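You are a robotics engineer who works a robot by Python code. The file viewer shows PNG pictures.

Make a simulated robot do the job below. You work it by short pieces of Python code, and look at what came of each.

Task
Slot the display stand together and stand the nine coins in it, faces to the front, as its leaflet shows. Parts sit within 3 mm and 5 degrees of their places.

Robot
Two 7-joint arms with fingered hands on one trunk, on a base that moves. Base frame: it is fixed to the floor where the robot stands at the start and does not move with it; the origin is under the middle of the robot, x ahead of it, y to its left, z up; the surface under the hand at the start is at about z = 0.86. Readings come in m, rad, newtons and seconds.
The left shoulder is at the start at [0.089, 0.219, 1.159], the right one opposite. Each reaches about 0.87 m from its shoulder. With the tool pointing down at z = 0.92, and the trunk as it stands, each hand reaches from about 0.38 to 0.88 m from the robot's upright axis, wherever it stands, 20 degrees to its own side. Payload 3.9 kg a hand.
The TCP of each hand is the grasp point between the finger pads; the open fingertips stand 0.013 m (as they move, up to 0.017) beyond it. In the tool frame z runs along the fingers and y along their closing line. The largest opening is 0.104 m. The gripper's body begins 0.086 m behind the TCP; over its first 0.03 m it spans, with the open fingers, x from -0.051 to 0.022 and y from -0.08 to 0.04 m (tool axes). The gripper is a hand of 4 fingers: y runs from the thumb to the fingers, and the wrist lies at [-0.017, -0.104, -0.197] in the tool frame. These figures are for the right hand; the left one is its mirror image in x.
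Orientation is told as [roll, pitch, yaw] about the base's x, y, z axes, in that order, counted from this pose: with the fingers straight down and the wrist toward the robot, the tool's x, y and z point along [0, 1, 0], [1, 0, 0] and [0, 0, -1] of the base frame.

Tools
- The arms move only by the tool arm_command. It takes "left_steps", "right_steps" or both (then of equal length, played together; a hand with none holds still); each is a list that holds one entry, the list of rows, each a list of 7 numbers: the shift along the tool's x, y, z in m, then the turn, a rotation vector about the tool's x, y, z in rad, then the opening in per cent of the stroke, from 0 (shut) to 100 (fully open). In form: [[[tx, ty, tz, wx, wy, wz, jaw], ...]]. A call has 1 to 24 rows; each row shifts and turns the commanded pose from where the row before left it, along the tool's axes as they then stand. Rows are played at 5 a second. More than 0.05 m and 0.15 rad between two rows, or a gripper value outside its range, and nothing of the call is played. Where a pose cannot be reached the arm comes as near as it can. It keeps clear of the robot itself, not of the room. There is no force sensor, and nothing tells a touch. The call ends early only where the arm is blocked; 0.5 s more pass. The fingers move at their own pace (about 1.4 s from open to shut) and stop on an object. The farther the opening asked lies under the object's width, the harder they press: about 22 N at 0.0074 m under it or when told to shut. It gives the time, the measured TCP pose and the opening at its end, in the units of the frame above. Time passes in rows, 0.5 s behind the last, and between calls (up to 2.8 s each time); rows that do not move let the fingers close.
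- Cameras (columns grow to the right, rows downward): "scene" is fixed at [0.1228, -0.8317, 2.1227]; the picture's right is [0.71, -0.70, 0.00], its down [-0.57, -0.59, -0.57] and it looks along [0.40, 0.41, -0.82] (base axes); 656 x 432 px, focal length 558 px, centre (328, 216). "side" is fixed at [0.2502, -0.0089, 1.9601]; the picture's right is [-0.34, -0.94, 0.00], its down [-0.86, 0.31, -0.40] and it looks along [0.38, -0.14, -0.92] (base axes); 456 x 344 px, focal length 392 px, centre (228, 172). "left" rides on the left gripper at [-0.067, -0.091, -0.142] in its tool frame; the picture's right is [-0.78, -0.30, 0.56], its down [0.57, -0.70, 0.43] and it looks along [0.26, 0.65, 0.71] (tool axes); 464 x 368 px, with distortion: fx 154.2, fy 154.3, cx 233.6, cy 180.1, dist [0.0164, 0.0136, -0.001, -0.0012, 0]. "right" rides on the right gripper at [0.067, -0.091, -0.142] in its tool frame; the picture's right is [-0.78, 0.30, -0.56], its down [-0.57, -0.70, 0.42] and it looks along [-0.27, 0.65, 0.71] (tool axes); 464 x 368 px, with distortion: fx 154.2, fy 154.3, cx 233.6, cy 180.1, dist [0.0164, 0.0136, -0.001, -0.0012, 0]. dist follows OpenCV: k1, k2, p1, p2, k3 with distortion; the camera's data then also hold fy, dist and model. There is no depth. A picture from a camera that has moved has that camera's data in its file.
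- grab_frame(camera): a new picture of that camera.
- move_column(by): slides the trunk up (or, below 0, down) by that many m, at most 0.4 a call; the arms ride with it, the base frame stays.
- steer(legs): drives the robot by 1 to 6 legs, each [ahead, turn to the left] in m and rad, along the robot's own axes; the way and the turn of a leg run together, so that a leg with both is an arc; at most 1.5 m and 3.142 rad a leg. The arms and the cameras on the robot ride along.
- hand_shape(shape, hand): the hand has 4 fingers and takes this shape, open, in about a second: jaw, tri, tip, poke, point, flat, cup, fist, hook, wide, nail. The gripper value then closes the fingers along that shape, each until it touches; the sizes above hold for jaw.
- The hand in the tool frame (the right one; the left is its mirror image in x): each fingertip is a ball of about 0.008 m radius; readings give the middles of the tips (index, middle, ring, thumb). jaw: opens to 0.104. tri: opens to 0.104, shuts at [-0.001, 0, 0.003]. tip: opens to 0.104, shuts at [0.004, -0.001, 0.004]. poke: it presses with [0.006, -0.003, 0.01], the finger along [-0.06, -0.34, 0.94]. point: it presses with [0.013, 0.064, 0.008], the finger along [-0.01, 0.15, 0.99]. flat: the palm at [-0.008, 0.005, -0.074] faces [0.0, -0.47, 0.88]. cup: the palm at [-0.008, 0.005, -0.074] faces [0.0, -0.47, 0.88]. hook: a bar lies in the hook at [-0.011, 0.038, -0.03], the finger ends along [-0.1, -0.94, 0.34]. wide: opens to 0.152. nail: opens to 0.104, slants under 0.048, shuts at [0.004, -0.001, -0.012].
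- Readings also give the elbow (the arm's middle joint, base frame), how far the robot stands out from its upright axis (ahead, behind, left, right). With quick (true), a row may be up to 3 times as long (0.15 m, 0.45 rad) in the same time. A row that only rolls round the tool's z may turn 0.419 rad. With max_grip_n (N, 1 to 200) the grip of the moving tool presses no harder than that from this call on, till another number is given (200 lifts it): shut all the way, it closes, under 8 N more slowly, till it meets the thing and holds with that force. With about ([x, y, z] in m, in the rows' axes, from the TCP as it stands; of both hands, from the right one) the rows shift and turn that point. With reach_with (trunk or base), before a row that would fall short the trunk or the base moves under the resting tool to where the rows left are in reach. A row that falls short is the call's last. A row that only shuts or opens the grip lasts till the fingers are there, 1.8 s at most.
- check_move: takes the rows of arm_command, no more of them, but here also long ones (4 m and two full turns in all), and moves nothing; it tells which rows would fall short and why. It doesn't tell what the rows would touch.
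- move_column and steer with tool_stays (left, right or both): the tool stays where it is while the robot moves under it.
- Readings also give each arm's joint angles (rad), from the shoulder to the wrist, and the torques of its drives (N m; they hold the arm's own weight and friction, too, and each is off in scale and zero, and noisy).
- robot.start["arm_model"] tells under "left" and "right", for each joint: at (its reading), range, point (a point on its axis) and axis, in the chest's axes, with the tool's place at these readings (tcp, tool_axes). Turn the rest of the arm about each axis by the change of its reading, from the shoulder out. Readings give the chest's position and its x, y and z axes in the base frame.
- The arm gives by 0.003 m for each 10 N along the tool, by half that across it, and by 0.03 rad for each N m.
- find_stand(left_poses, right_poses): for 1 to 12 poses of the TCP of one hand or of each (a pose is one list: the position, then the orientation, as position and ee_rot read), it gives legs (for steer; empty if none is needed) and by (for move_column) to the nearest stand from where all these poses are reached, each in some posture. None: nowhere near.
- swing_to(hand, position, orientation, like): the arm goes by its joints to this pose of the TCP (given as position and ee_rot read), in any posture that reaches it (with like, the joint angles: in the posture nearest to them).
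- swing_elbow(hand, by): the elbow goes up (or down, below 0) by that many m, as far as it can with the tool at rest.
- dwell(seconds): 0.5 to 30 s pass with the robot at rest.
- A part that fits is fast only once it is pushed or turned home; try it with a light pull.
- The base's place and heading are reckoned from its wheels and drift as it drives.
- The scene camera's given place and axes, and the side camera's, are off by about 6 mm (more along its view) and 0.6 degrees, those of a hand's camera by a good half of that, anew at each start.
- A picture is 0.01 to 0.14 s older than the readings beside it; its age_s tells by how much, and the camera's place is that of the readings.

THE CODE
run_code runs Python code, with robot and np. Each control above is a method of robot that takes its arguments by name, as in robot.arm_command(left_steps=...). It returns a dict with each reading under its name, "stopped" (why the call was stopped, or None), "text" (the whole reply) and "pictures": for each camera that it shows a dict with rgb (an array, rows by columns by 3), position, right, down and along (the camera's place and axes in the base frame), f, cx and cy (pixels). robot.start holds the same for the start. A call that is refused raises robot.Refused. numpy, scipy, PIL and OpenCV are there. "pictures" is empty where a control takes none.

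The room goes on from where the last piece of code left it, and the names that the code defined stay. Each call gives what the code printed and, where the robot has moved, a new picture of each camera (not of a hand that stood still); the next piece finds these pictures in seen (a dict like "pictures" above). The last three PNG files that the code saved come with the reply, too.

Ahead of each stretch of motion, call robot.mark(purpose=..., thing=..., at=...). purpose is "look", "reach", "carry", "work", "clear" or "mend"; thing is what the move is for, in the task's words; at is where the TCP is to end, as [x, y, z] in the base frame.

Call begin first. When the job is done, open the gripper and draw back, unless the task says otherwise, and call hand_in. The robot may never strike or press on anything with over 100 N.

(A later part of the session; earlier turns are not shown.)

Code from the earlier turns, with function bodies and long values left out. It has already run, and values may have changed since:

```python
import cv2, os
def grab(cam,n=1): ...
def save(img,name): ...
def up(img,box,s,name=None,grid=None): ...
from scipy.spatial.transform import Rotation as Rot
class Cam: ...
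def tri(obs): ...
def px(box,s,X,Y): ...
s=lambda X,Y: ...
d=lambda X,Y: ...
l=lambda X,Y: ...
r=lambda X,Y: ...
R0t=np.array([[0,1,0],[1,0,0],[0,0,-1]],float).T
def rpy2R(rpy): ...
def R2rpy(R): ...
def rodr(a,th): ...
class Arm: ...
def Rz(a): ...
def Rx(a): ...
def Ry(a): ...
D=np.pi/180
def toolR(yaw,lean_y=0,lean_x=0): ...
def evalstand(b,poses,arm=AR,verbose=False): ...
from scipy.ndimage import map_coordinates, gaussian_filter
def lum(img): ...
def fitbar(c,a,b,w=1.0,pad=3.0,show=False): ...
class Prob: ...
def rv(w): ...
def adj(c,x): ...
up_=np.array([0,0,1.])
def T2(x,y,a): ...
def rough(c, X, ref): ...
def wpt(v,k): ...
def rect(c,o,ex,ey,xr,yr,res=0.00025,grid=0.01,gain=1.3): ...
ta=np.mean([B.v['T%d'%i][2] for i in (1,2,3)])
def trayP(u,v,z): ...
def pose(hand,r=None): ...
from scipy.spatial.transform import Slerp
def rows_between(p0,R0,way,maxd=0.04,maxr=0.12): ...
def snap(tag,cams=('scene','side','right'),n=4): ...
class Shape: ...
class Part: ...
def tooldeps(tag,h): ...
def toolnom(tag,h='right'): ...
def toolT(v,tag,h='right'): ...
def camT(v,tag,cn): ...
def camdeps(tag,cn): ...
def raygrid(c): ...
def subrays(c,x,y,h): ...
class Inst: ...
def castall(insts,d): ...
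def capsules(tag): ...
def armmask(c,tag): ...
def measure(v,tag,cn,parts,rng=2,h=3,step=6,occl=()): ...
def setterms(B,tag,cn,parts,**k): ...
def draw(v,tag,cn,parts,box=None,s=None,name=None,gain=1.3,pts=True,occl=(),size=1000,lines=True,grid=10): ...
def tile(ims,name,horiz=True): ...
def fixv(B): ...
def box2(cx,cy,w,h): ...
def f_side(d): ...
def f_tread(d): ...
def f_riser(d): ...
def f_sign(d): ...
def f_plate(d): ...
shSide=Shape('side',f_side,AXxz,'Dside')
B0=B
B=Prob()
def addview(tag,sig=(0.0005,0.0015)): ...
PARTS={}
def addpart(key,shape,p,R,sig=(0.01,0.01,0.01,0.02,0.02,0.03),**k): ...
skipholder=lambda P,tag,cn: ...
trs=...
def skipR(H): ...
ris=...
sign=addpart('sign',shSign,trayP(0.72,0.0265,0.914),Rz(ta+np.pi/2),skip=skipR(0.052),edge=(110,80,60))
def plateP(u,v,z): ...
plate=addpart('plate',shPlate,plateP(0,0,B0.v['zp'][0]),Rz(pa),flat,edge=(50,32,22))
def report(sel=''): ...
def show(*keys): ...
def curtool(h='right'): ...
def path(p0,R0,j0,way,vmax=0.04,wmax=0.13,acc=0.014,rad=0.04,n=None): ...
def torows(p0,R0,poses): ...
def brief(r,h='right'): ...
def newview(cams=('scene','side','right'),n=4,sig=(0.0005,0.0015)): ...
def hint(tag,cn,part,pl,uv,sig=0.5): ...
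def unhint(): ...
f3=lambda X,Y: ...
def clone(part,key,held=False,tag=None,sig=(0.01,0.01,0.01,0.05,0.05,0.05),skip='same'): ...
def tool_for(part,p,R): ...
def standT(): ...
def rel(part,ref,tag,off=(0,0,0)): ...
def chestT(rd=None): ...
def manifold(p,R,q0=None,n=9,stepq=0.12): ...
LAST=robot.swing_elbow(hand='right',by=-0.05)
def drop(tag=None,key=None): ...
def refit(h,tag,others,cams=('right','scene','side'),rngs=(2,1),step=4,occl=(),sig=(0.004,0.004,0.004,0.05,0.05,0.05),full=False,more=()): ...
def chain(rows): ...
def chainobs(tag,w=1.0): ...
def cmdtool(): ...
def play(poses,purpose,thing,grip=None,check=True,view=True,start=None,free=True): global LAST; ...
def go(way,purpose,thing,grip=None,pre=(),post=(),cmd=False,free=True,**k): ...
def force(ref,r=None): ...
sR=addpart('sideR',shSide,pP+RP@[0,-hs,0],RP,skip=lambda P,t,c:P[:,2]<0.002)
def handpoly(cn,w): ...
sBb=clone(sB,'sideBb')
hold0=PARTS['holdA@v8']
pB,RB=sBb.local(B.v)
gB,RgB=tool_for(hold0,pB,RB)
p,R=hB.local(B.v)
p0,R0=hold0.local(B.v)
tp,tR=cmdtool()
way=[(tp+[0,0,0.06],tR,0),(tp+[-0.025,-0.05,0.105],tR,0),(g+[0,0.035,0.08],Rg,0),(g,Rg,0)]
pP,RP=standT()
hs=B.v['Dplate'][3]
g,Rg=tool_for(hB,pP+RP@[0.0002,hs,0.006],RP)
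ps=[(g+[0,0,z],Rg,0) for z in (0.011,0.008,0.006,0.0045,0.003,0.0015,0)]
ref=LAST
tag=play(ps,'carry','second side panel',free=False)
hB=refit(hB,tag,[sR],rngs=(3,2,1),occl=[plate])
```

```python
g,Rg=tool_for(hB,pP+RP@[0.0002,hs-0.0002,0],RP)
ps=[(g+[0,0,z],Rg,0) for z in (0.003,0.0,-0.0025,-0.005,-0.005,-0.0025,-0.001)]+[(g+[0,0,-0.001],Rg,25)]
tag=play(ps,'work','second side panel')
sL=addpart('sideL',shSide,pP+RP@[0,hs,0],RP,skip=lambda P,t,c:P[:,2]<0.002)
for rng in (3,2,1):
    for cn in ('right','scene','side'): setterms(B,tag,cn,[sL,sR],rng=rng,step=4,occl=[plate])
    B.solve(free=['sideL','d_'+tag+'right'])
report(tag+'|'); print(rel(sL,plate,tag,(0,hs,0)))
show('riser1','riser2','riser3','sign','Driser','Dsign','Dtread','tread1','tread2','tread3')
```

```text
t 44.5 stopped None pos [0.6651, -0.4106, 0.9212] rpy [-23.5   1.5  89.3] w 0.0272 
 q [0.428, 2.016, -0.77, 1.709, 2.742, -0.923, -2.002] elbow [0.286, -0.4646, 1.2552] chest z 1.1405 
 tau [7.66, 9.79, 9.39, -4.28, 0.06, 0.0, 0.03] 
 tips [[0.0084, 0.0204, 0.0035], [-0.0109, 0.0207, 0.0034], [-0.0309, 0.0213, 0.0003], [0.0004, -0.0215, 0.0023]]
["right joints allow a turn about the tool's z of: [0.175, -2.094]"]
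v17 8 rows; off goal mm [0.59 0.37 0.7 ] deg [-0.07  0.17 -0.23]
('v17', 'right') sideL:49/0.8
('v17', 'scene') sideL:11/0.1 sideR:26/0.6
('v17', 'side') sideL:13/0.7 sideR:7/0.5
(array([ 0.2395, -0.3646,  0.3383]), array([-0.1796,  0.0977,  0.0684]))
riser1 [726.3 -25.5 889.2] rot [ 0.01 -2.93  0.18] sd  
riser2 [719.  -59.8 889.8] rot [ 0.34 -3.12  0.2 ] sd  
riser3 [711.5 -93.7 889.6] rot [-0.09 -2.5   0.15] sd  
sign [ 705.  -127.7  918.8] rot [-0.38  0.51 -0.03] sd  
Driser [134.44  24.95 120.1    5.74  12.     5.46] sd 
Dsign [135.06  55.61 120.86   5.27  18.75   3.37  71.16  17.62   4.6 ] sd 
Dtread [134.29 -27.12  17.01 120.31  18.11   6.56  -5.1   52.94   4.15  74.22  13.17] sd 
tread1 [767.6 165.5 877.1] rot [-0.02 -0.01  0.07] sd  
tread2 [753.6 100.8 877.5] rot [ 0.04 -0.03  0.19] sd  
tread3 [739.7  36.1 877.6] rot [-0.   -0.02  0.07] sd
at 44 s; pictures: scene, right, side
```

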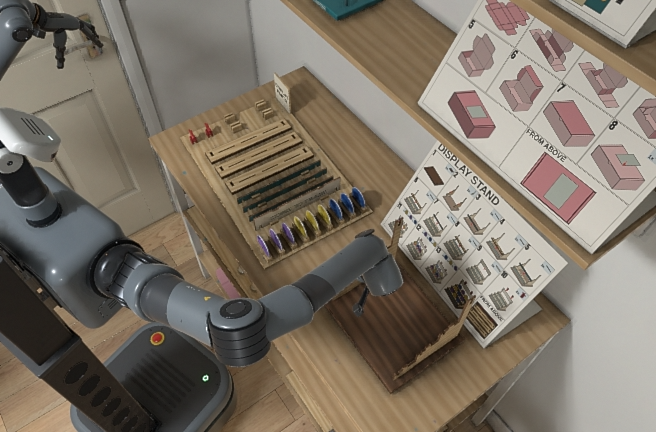

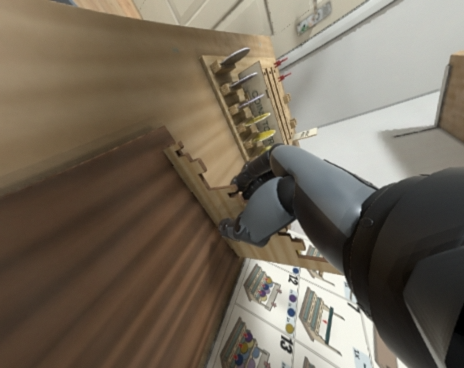

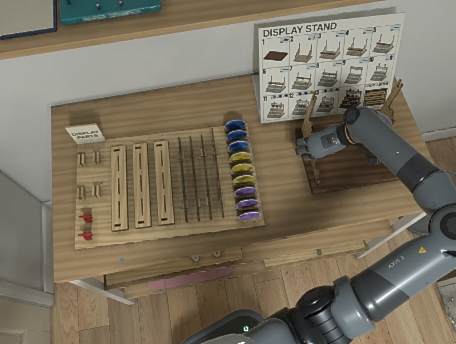

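```python
LIB4=r'''
from scipy.ndimage import distance_transform_edt
_sd={}
def sdf(part,X,T=None):
    sh=part.shape; key=(sh.name,tuple(np.round(B.v[sh.dim],4)))
    if key not in _sd:
        loops,ext=sh.get(B.v); V=np.vstack(loops); lo=V.min(0)-0.08; res=0.0004; sz=((V.max(0)+0.08-lo)/res).astype(int)+1
        m=np.zeros((sz[1],sz[0]),np.uint8); cv2.fillPoly(m,[np.round((l-lo)/res*16).astype(np.int32) for l in loops],1,8,4)
        _sd[key]=(lo,res,(distance_transform_edt(1-m)-distance_transform_edt(m))*res,ext)
    lo,res,G,ext=_sd[key]; p,R=T or part.local(B.v); L=((X-p)@R)@sh.ax.T
    d2=map_coordinates(G,[(L[:,1]-lo[1])/res,(L[:,0]-lo[0])/res],order=1,cval=0.08); d3=np.abs(L[:,2]-(ext[0]+ext[1])/2)-(ext[1]-ext[0])/2
    return np.hypot(np.maximum(d2,0),np.maximum(d3,0))+np.minimum(np.maximum(d2,d3),0)
def handspheres(jaw):
    h=jaw/100*0.052; S=[];N=[]
    def limb(name,pts):
        pts=np.array(pts)
        for i,(a,b) in enumerate(zip(pts[:-1],pts[1:])):
            for t in (0,0.33,0.67): S.append(a+(b-a)*t); N.append('%s%d'%(name,i))
        S.append(pts[-1]); N.append(name+'e')
    for nm,x0,x1,z in (('index',0.007+0.1*h,0.012,0.004),('middle',-0.011,-0.011,0.004),('ring',-0.03-0.1*h,-0.035,0.001)):
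        limb(nm,[(x0,0.008+h,z,0.008),((x0+x1)/2,0.021+0.8*h,z-0.017,0.0085),(x1,0.030+0.5*h,-0.037,0.0095),(x1,0.026,-0.075,0.014)])
    limb('thumb',[(0,-0.009-h,0.003,0.008),(0,-0.018-0.8*h,-0.013,0.009),(0,-0.033-0.6*h,-0.032,0.012),(-0.003,-0.033-0.3*h,-0.06,0.018)])
    limb('palm',[(-0.013,0.005,-0.105,0.033),(-0.015,-0.04,-0.128,0.04),(-0.017,-0.075,-0.16,0.05),(-0.017,-0.104,-0.197,0.06)])
    limb('cam',[(0.067,-0.091,-0.147,0.02),(0.02,-0.08,-0.155,0.015)])
    return np.array(S),N
def outline(part,ds=0.004):
    loops,ext=part.shape.get(B.v); l=loops[0]; P=[]
    for a,b in zip(l,np.roll(l,-1,0)):
        n=max(1,int(np.linalg.norm(b-a)/ds)); P+=[a+(b-a)*k/n for k in range(n)]
    return np.vstack([np.c_[np.array(P),np.full(len(P),z)] for z in ext])@part.shape.ax
def boxd(X,c,R,hw):
    q=np.abs((X-c)@R)-hw; return np.linalg.norm(np.maximum(q,0),axis=1)+np.minimum(q.max(1),0)
def clearance(poses,held=None,ignore=(),start=None,top=6,sub=3,lim=0.02):
    ps=([start] if start else [])+list(poses); seq=[(0,*ps[0])]
    for i,(a,b) in enumerate(zip(ps[:-1],ps[1:])):
        w=Rot.from_matrix(a[1].T@b[1]).as_rotvec()
        seq+=[(i+t,a[0]+(b[0]-a[0])*t,a[1]@rv(w*t),a[2]+(b[2]-a[2])*t) for t in np.arange(1,sub+1)/sub]
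    if held: hp,hR=held.local(B.v); O=outline(held)@hR.T+hp
    best={}
    for k,p,R,j in seq:
        S,N=handspheres(j); X=S[:,:3]@R.T+p; r=S[:,3]; n=len(X)
        if held: X=np.vstack([X,O@R.T+p]); r=np.r_[r,np.zeros(len(O))]
        ds={o.key:sdf(o,X) for o in WORLD if o not in ignore}
        for nm,bx in BOXES.items(): ds[nm]=boxd(X,*bx)
        for nm,d in ds.items():
            d=d-r
            for lab,sl in (('hand',slice(0,n)),('load',slice(n,None))):
                if len(d[sl])==0: continue
                i=int(np.argmin(d[sl])); key=(lab,nm)
                if key not in best or d[sl][i]<best[key][0]: best[key]=(d[sl][i],k,N[i] if lab=='hand' else '')
    print('clear:','; '.join('%s%s-%s %.1f@%.1f'%(k[0],'/'+v[2] if v[2] else '',k[1],v[0]*1000,v[1]) for k,v in sorted(best.items(),key=lambda kv:kv[1][0])[:top] if v[0]<lim))
'''
exec(LIB4)
dz=0.003
LB=B0.v['leafl']+[-0.002,0.002,dz]; RB_=B0.v['leafBR']+[-0.002,0.002,dz]; TR=B0.v['leafTR']+[-0.002,0.002,dz]
e1=(LB-RB_)/np.linalg.norm(LB-RB_); e2=TR-RB_; e2-=e1*(e2@e1); l2=np.linalg.norm(e2); e2/=l2; e3=np.cross(e1,e2)
Rt=Rz(-8.7*D)
BOXES={'leaflet':((LB+RB_)/2+e2*l2/2,np.c_[e1,e2,e3],np.array([np.linalg.norm(LB-RB_)/2,l2/2,0.002])),
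 'shelf':(Rt@[0.96,-0.1,1.5],Rt,np.array([0.13,0.8,0.175])),'table':(Rt@[0.78,-0.11,0.83],Rt,np.array([0.29,0.59,0.031])),
 'tray':(trayP(0.71,0.18,0.86),Rz(ta),np.array([0.17,0.27,0.005])),'coins':(trayP(0.71,-0.049,0.9),Rz(ta),np.array([0.155,0.033,0.032])),
 'stars':(trayP(0.6,0.41,0.89),Rz(ta),np.array([0.035,0.02,0.025])),'card':(trayP(0.875,0.41,0.9),Rz(ta),np.array([0.004,0.05,0.05]))}
WORLD=[sL,sR,plate,sign]+ris+trs
nP=np.mean([PARTS[k].local(B.v)[1][:,1] for k in ('holdA@v8','holdB@v15','holdB@v16')],0); nP/=np.linalg.norm(nP); print('pinch normal',nP)
ax=np.cross([0,1,0],nP); Qp=rv(ax/np.linalg.norm(ax)*np.arccos(nP[1]))   # turns tool y onto the pinch normal
def pinchR(Rpart,lean_x=0,lean_y=0): return Rpart@R0t@Ry(lean_y*D)@Rx(lean_x*D)@Qp.T   # for parts whose normal is their x axis
r1=ris[0]; p,R=r1.local(B.v); R=Rz(ta+np.pi/2+0.18*D); Rg=pinchR(R); g=p+R@[0,0,-0.007]; print(g,R2rpy(Rg)/D)
tp,tR=cmdtool(); pre=g+[0,0,0.03]
way=[(tp+RP@[-0.03,0,0.10],tR,25),(pre+[-0.01,-0.05,0.075],Rg,20),(pre,Rg,18)]
ps=path(tp,tR,25,way,vmax=0.045,acc=0.012,rad=[0.03,0.05,0]); print(len(ps))
clearance(ps,start=(tp,tR,25)); clearance([(g,Rg,18)])
```

```text
pinch normal [-0.1597  0.9865  0.0366]
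[ 0.7263 -0.0255  0.8822] [-0.1689 -2.1    87.0718]
16
clear: hand/thumb0-sideL 10.0@0.0; hand/thumb0-riser2 15.6@16.0; hand/index0-riser1 15.7@16.0
clear: hand/thumb1-riser2 -0.9@0.0; hand/index0-riser1 4.7@0.0; hand/thumb0-tray 5.5@0.0; hand/ring0-tread3 6.2@0.0; hand/thumb0-table 9.5@0.0
at 44 s; pictures: none, as the robot has not moved
```

```python
Rg=pinchR(R,6); g=p+R@[0.001,0,-0.006]; pre=g+[0,0,0.03]
clearance([(g,Rg,15)])
way=[(tp+RP@[-0.03,0,0.10],tR,25),(pre+[-0.01,-0.05,0.075],Rg,17),(pre,Rg,15)]
ps=path(tp,tR,25,way,vmax=0.045,acc=0.012,rad=[0.03,0.05,0])
tag=play(ps,'reach','first riser',start=(tp,tR))
for rng in (2,1):
    for cn in ('right','scene','side'): setterms(B,tag,cn,ris+[sign]+trs+[sL,sR],rng=rng,step=6,occl=[plate])
    B.solve()
report(tag+'|'); show('riser1','riser2','riser3','sign','Driser','Dsign','right','d_'+tag+'right')
print(rel(sL,plate,tag,(0,hs,0)),rel(sR,plate,tag,(0,-hs,0)))
draw(B.v,tag,'right',ris+[sign]+trs,box=(0,0,380,368),s=4,name='a.png',grid=20);
```

```text
clear: hand/index0-riser1 3.7@0.0; hand/thumb0-riser2 4.0@0.0; hand/middle0-tray 5.0@0.0; hand/ring0-tread3 5.1@0.0; hand/middle0-table 9.0@0.0
t 48.1 stopped None pos [0.7262, -0.0254, 0.9124] rpy [ 0.5  3.8 87.1] w 0.0157 
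 q [1.021, 1.007, -0.911, 1.705, 1.703, -1.168, -0.576] elbow [0.4831, -0.353, 1.111] chest z 1.1522 
 tau [15.24, 4.88, 11.15, 1.86, -0.72, 0.41, 0.08] 
 tips [[0.0073, 0.0155, 0.0039], [-0.0111, 0.0157, 0.0039], [-0.0305, 0.0158, -0.0005], [0.0, -0.0172, 0.0024]]
["right joints allow a turn about the tool's z of: [3.316, -2.443]"]
v18 16 rows; off goal mm [0.39 1.29 0.36] deg [ 0.09 -0.08  0.04]
('v18', 'right') riser1:30/0.6 riser2:59/0.6 riser3:58/0.6 sign:45/0.5 tread1:22/0.9 tread2:27/1.0 tread3:36/1.1
('v18', 'scene') riser1:4/0.6 riser2:7/0.6 riser3:6/0.8 sign:11/0.4 tread1:16/0.5 tread2:15/0.6 tread3:14/0.6 sideL:15/0.7 sideR:13/0.7
('v18', 'side') riser1:6/0.5 riser2:7/0.6 riser3:7/0.5 sign:3/0.3 tread1:31/0.5 tread2:38/0.6 tread3:26/0.7 sideL:8/0.8 sideR:16/0.7
riser1 [726.3 -25.7 889.6] rot [ 0.17 -3.14  0.18] sd [0.41 0.4  0.78] [0.1  0.22 0.04]
riser2 [719.  -59.7 890.2] rot [ 0.26 -2.09  0.21] sd [0.41 0.4  0.77] [0.11 0.16 0.04]
riser3 [711.4 -93.5 889.8] rot [ 0.07 -1.04  0.11] sd [0.41 0.39 0.78] [0.12 0.13 0.04]
sign [ 704.9 -127.9  920.1] rot [-0.13 -0.24  0.1 ] sd [0.41 0.4  0.79] [0.11 0.1  0.04]
Driser [134.52  24.92 120.42   5.97  11.92   5.18] sd [0.11 0.18 0.17 0.27 0.51 0.04]
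Dsign [135.1   56.82 120.53   5.43  21.29   3.93  71.04  17.03   3.98] sd [0.21 0.55 0.34 0.47 0.85 0.1  0.46 0.89 0.43]
right [-1.77 -0.57 -4.28 -4.84 -4.62 -4.28] sd [0.54 0.4  0.67 0.57 0.58 0.55]
d_v18right [-0.55 -0.58  0.55  1.27 -3.26  2.48] sd [0.34 0.18 0.23 0.81 0.93 0.63]
(array([0.2758, 0.0191, 0.8815]), array([-0.1317,  0.0578, -0.0064])) (array([ 0.9659, -0.1882,  0.6552]), array([-0.2292, -0.1647, -0.0369]))
at 48 s; pictures: scene, right, side, a.png
```

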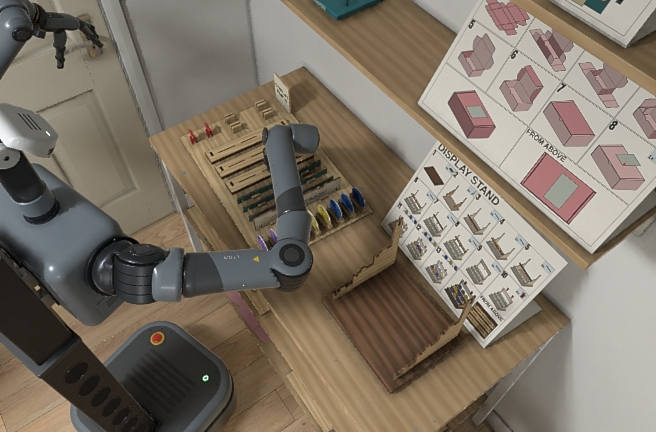

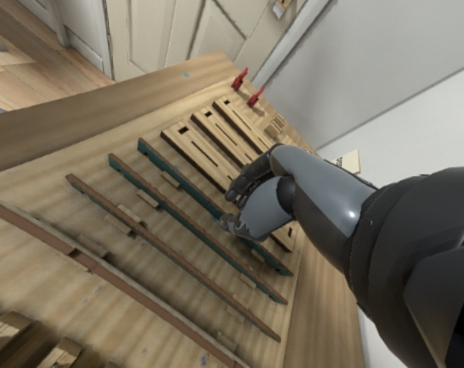

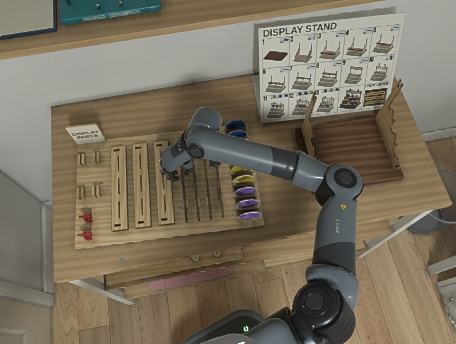

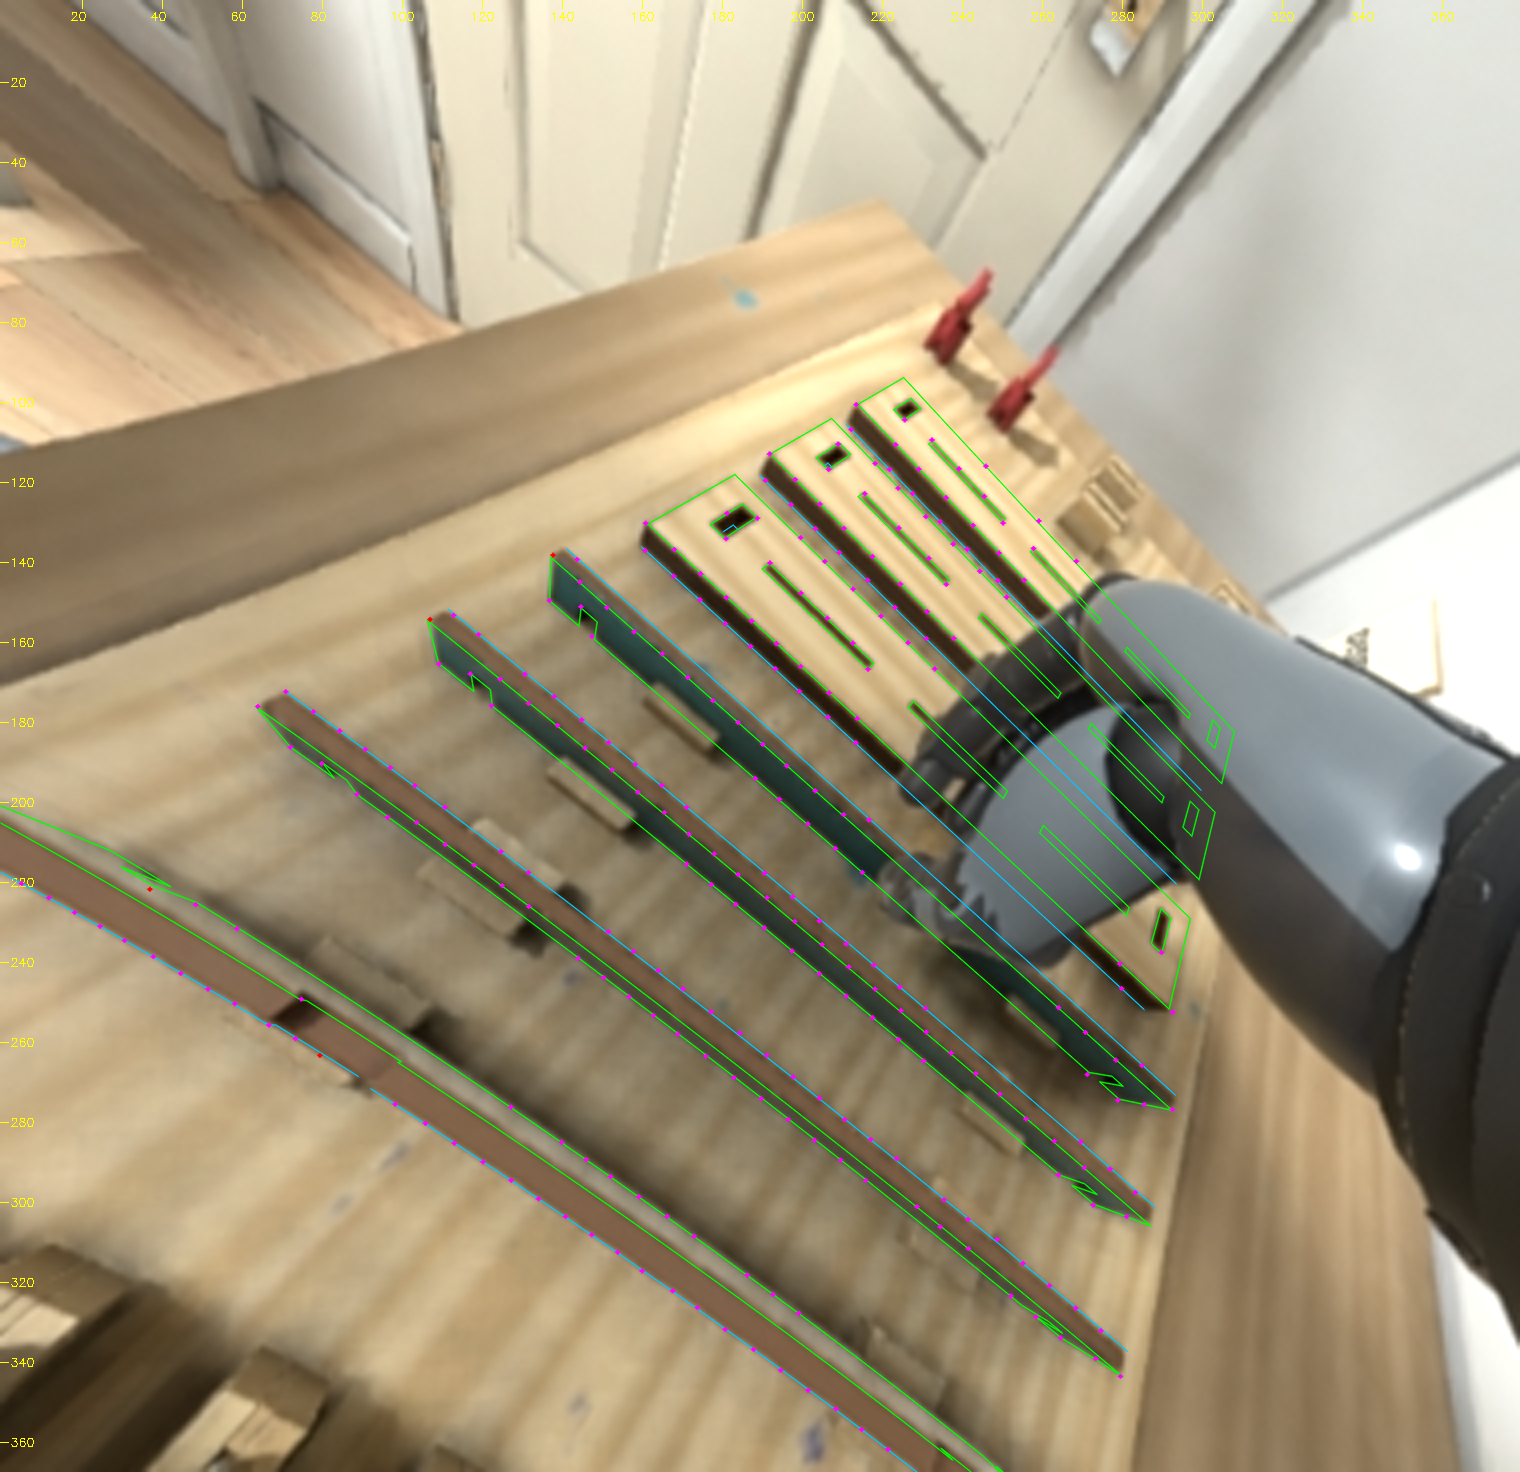

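```python
p,R=r1.local(B.v); R=Rz(ta+np.pi/2+0.18*D); Rg=pinchR(R,6); g=p+R@[0.001,0,-0.006]
tag=go([(g,Rg,15)],'reach','first riser',post=[(g,Rg,0)],vmax=0.02,acc=0.007,free=False)
h=clone(r1,'holdR1',held=True,tag=tag)
h=refit(h,tag,ris[1:]+[sign]+trs,rngs=(3,2,1),step=5)
print(rel(h,r1,tag))
draw(B.v,tag,'right',[h]+ris[1:],box=(100,100,340,310),s=6,name='a.png',grid=20);
```

```text
t 50.4 stopped None pos [0.7246, -0.0271, 0.8835] rpy [ 0.9  4.  87. ] w 0.0007 
 q [0.984, 0.984, -0.932, 1.686, 1.674, -1.134, -0.599] elbow [0.4784, -0.3526, 1.0968] chest z 1.1522 
 tau [15.39, 5.78, 11.63, 1.18, -0.84, -0.04, -0.11] 
 tips [[0.0076, 0.0092, 0.0042], [-0.0115, 0.0072, 0.0044], [-0.0303, 0.0043, 0.0005], [-0.0003, -0.0079, 0.0019]]
["right joints allow a turn about the tool's z of: [3.316, -2.443]"]
v19 5 rows; off goal mm [-0.94 -0.7  -0.58] deg [-0.13  0.18 -0.1 ]
('v19', 'right') holdR1@v19:54/1.0 riser2:81/0.7 riser3:90/0.9 sign:57/0.5 tread1:32/0.6 tread2:40/1.0 tread3:51/1.1
('v19', 'scene') holdR1@v19:8/0.6 riser2:8/0.7 riser3:7/0.9 sign:11/0.3 tread1:29/0.5 tread2:21/0.7 tread3:18/0.6
('v19', 'side') holdR1@v19:6/0.4 riser2:8/0.5 riser3:8/0.3 sign:3/0.7 tread1:37/0.4 tread2:42/0.7 tread3:28/0.6
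hold change [0.77 0.57 0.24] [ 2.98  0.53 -0.04]
holdR1@v19 [ 0.1 -0.1 -6.3] rot [0.06 3.03 0.04] sd [0.25 0.16 0.18] [0.15 0.27 0.09]
d_v19right [-1.16  0.65 -0.6   2.16 -2.23  0.37] sd [0.06 0.01 0.04 0.31 0.47 0.17]
(array([ 1.3118, -0.1753,  0.1962]), array([-0.0888,  3.1316,  0.034 ]))
at 50 s; pictures: scene, right, side, a.png
```

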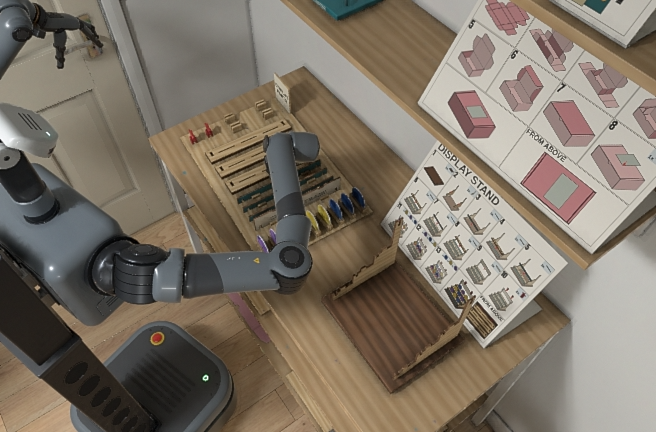

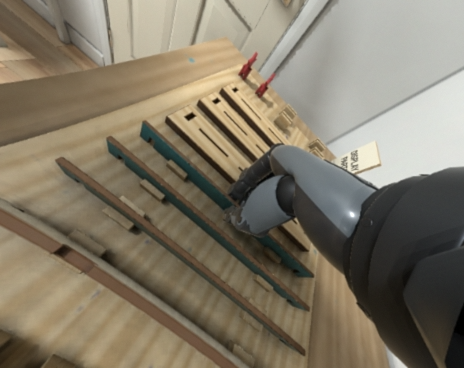

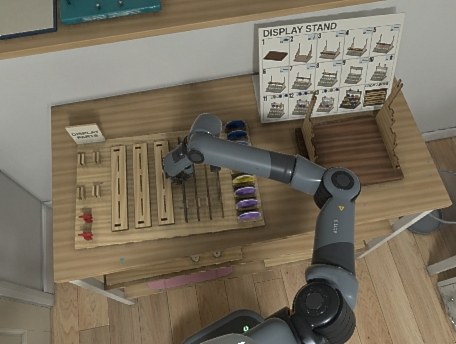

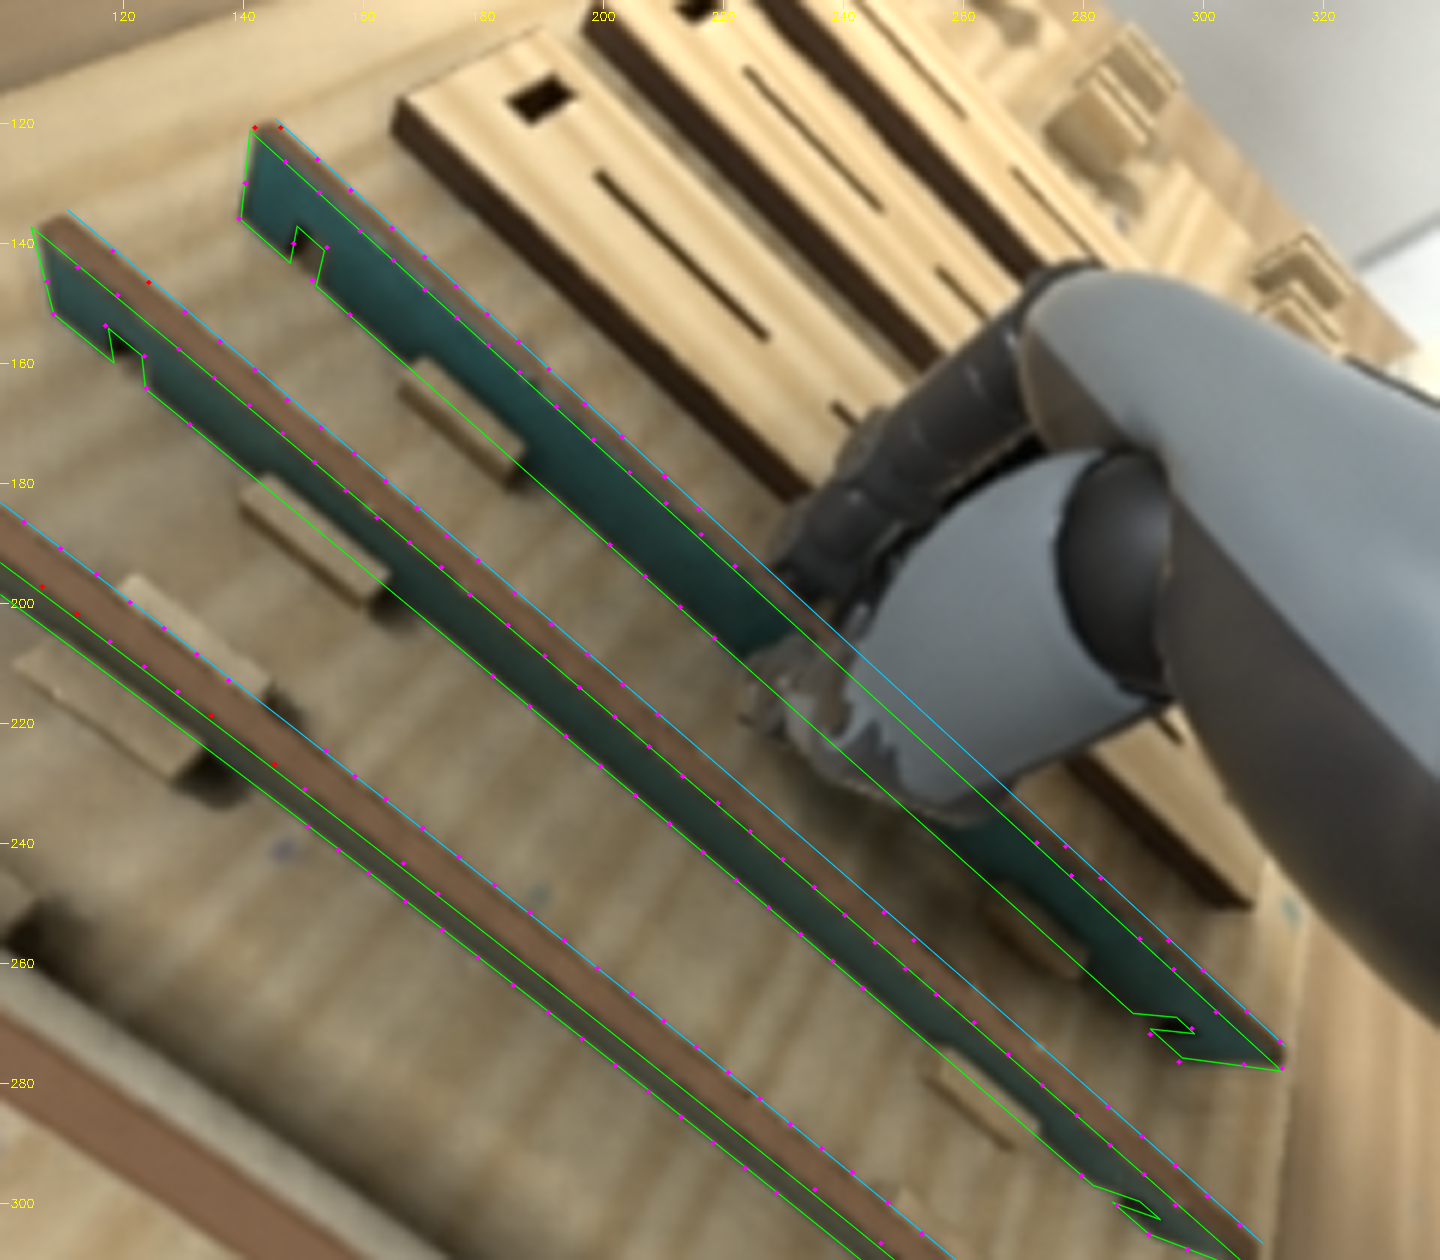

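```python
def settle(h,frac=1.0,axis=0):
    p,R=h.local(B.v); n=R[:,axis]; ax=np.cross(n,nP); Q=rv(ax/np.linalg.norm(ax)*np.arcsin(np.linalg.norm(ax))*frac); c=np.array([0,0,0.003])
    return addpart(h.key.split('@')[0]+'@pred',h.shape,c+Q@(p-c),Q@R,held=True,edge=h.edge,skip=None)
def site(x,z,parts=None):
    """frame midway between the two sides at their local point (x,0,z)"""
    (a,Ra),(b,Rb)=[s_.local(B.v) for s_ in (parts or (sL,sR))]; A=a+Ra@[x,0,z]; Bq=b+Rb@[x,0,z]; y=(A-Bq)/np.linalg.norm(A-Bq)
    y0=y-up_*y[2]; y0/=np.linalg.norm(y0); return (A+Bq)/2,np.c_[np.cross(y0,up_),y0,up_],np.linalg.norm(A-Bq)
def notch(k): ds=B.v['Dside']; return site(ds[0]+ds[5]+k*ds[2],ds[4]+k*ds[3])
def peg(k): ds=B.v['Dside']; return site(ds[0]+ds[8]+k*ds[2],ds[4]+k*ds[3])
print([notch(k)[2] for k in range(3)],notch(0)[0],Rot.from_matrix(RP.T@notch(0)[1]).as_rotvec()/D)
hp_=settle(h); c,Rc,_=notch(0); H=B.v['Driser'][1]
g,Rg=tool_for(hp_,c+[0,0,H+0.012],Rc); print(g,R2rpy(Rg)/D)
tp,tR=cmdtool(); WORLD.remove(r1)
mid=Slerp([0,1],Rot.from_matrix([tR,Rg]))
way=[(tp+[0,0,0.085],tR,0),(np.array([0.64,-0.24,1.005]),mid(0.6).as_matrix(),0),(g+Rc@[-0.012,0.02,0.06],Rg,0),(g,Rg,0)]
ps=path(tp,tR,0,way,vmax=0.045,acc=0.012,rad=[0.035,0.08,0.035,0]); print(len(ps))
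clearance(ps,held=h,start=(tp,tR,0),top=8,lim=0.04)
print(robot.check_move(right_steps=[torows(tp,tR,ps)])['text'])
manifold(g,Rg)
```

```text
[np.float64(0.24042473588391813), np.float64(0.24039561352610953), np.float64(0.24036679437541728)] [ 0.56   -0.5148  0.9033] [-0.0204 -0.0134  0.1416]
[ 0.5594 -0.5148  0.9339] [-0.236  -2.0892 -0.5354]
20
clear: load-tray -0.6@0.0; load-table 3.4@0.0; hand/middle0-tray 6.0@0.0; hand/thumb1-riser2 8.1@0.0; load-sideR 8.3@20.0; load-sideL 8.9@20.0; hand/middle0-table 10.0@0.0; hand/ring0-tread3 11.1@0.0
every row is in reach
right fingertips at the last pose, as now bent (base frame): [[0.569, -0.51, 0.929], [0.566, -0.528, 0.929], [0.563, -0.547, 0.932], [0.551, -0.517, 0.931]]
elbow z 1.255 margin 0.04 [ 1.42  2.52 -1.91  2.19  1.65 -0.48  0.06]
elbow z 1.278 margin 0.07 [ 1.25  2.49 -1.8   2.2   1.74 -0.41  0.04]
elbow z 1.297 margin 0.09 [ 1.09  2.48 -1.68  2.19  1.84 -0.34  0.  ]
elbow z 1.313 margin 0.10 [ 0.94  2.47 -1.57  2.19  1.97 -0.29 -0.06]
elbow z 1.326 margin 0.10 [ 0.82  2.46 -1.47  2.18  2.11 -0.25 -0.15]
elbow z 1.344 margin 0.10 [ 0.62  2.47 -1.3   2.14  2.43 -0.22 -0.38]
elbow z 1.351 margin 0.09 [ 0.53  2.47 -1.23  2.11  2.59 -0.22 -0.52]
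elbow z 1.356 margin 0.09 [ 0.46  2.48 -1.17  2.08  2.76 -0.22 -0.65]
elbow z 1.358 margin 0.02 [ 0.42  2.48 -1.14  2.07  2.84 -0.23 -0.72]
elbow z 1.358 margin 0.02 [ 0.42  2.48 -1.14  2.07  2.84 -0.23 -0.72]
elbow z 1.358 margin 0.02 [ 0.42  2.48 -1.14  2.07  2.84 -0.23 -0.72]
elbow z 1.358 margin 0.02 [ 0.42  2.48 -1.14  2.07  2.84 -0.23 -0.72]
elbow z 1.358 margin 0.02 [ 0.42  2.48 -1.14  2.07  2.84 -0.23 -0.72]
elbow z 1.358 margin 0.02 [ 0.42  2.48 -1.14  2.07  2.84 -0.23 -0.72]
at 50 s; pictures: scene, side
```

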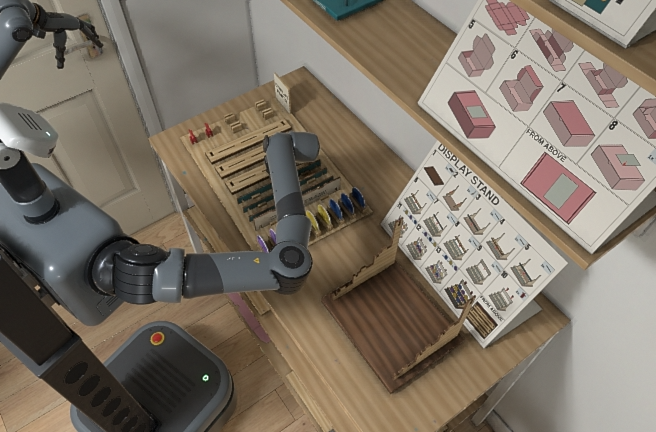

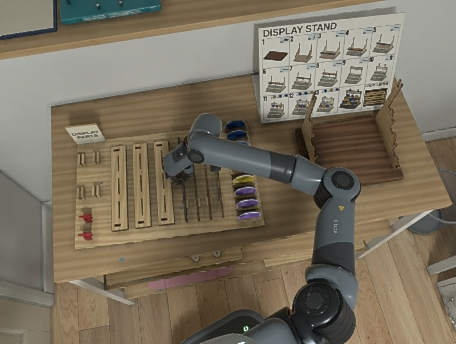

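```python
tag=play(ps,'carry','first riser',start=(tp,tR))
h=refit(hp_,tag,[sL,sR],rngs=(4,3,2,1),step=4,occl=[plate],sig=(0.004,0.004,0.004,0.1,0.1,0.1))
def ends(h,tag,k,kind='notch'):
    ds=B.v['Dside']; p,R=h.T(B.v,tag); d=B.v[h.shape.dim]; out=[]
    for s_,sg in ((sL,1),(sR,-1)):
        a,Ra=s_.local(B.v)
        if kind=='notch': X=p+R@[0,sg*d[2],-d[1]]; o=[ds[0]+ds[5]+k*ds[2],0,ds[4]+k*ds[3]]
        elif kind=='sign': X=p+R@[0,sg*d[2],-d[1]]; o=[ds[13],0,ds[12]]
        else: X=p+R@[0,sg*d[3],-d[10]]; o=[ds[0]+ds[8]+k*ds[2],0,ds[4]+k*ds[3]]
        out.append((Ra.T@(X-a)-o)*1000)
    print('L',out[0].round(2),'R',out[1].round(2),'rot',(Rot.from_matrix(notch(0)[1].T@R).as_rotvec()/D).round(2)); return out
ends(h,tag,0)
draw(B.v,tag,'right',[h,sL,sR],box=(60,20,400,330),s=4.5,name='a.png',grid=20);
tile([draw(B.v,tag,'scene',[h,sL,sR],size=800),draw(B.v,tag,'side',[h,sL,sR],size=800)],'b.png')
```

```text
t 55.4 stopped None pos [0.5606, -0.5171, 0.9342] rpy [-0.3 -2.2 -0.3] w 0.0 
 q [-0.569, 0.803, 0.833, 2.14, 1.129, -1.312, -0.031] elbow [0.134, -0.4335, 0.9976] chest z 1.1533 
 tau [1.12, 7.86, 9.41, 4.82, -1.09, 0.54, 0.11] 
 tips [[0.0076, 0.0092, 0.0042], [-0.0106, 0.0057, 0.004], [-0.0304, 0.0021, -0.0003], [-0.0003, -0.0079, 0.0019]]
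["right joints allow a turn about the tool's z of: [1.571, -3.142]"]
v20 20 rows; off goal mm [ 0.85 -1.79 -0.45] deg [ 0.14 -0.2   0.17]
('v20', 'right') holdR1@v20:69/0.7 sideL:68/0.6 sideR:38/0.6
('v20', 'scene') holdR1@v20:13/2.0 sideL:27/0.5 sideR:23/0.7
('v20', 'side') holdR1@v20:17/1.0 sideL:18/0.5 sideR:18/0.6
hold change [ 0.23 -0.83 -1.12] [-3.09 -1.58  1.19]
holdR1@v20 [ 0.2  0.1 -7.4] rot [-1.03 -3.3  -1.23] sd [0.17 0.12 0.14] [0.11 0.19 0.07]
d_v20right [ 0.12 -1.46  0.23  1.92 -2.54  0.07] sd [0.11 0.08 0.12 0.65 0.57 0.7 ]
L [ 2.57 -1.95 10.05] R [-2.02 -2.33 14.75] rot [-1.   -3.39 -1.08]
at 55 s; pictures: scene, right, side, a.png, b.png
```

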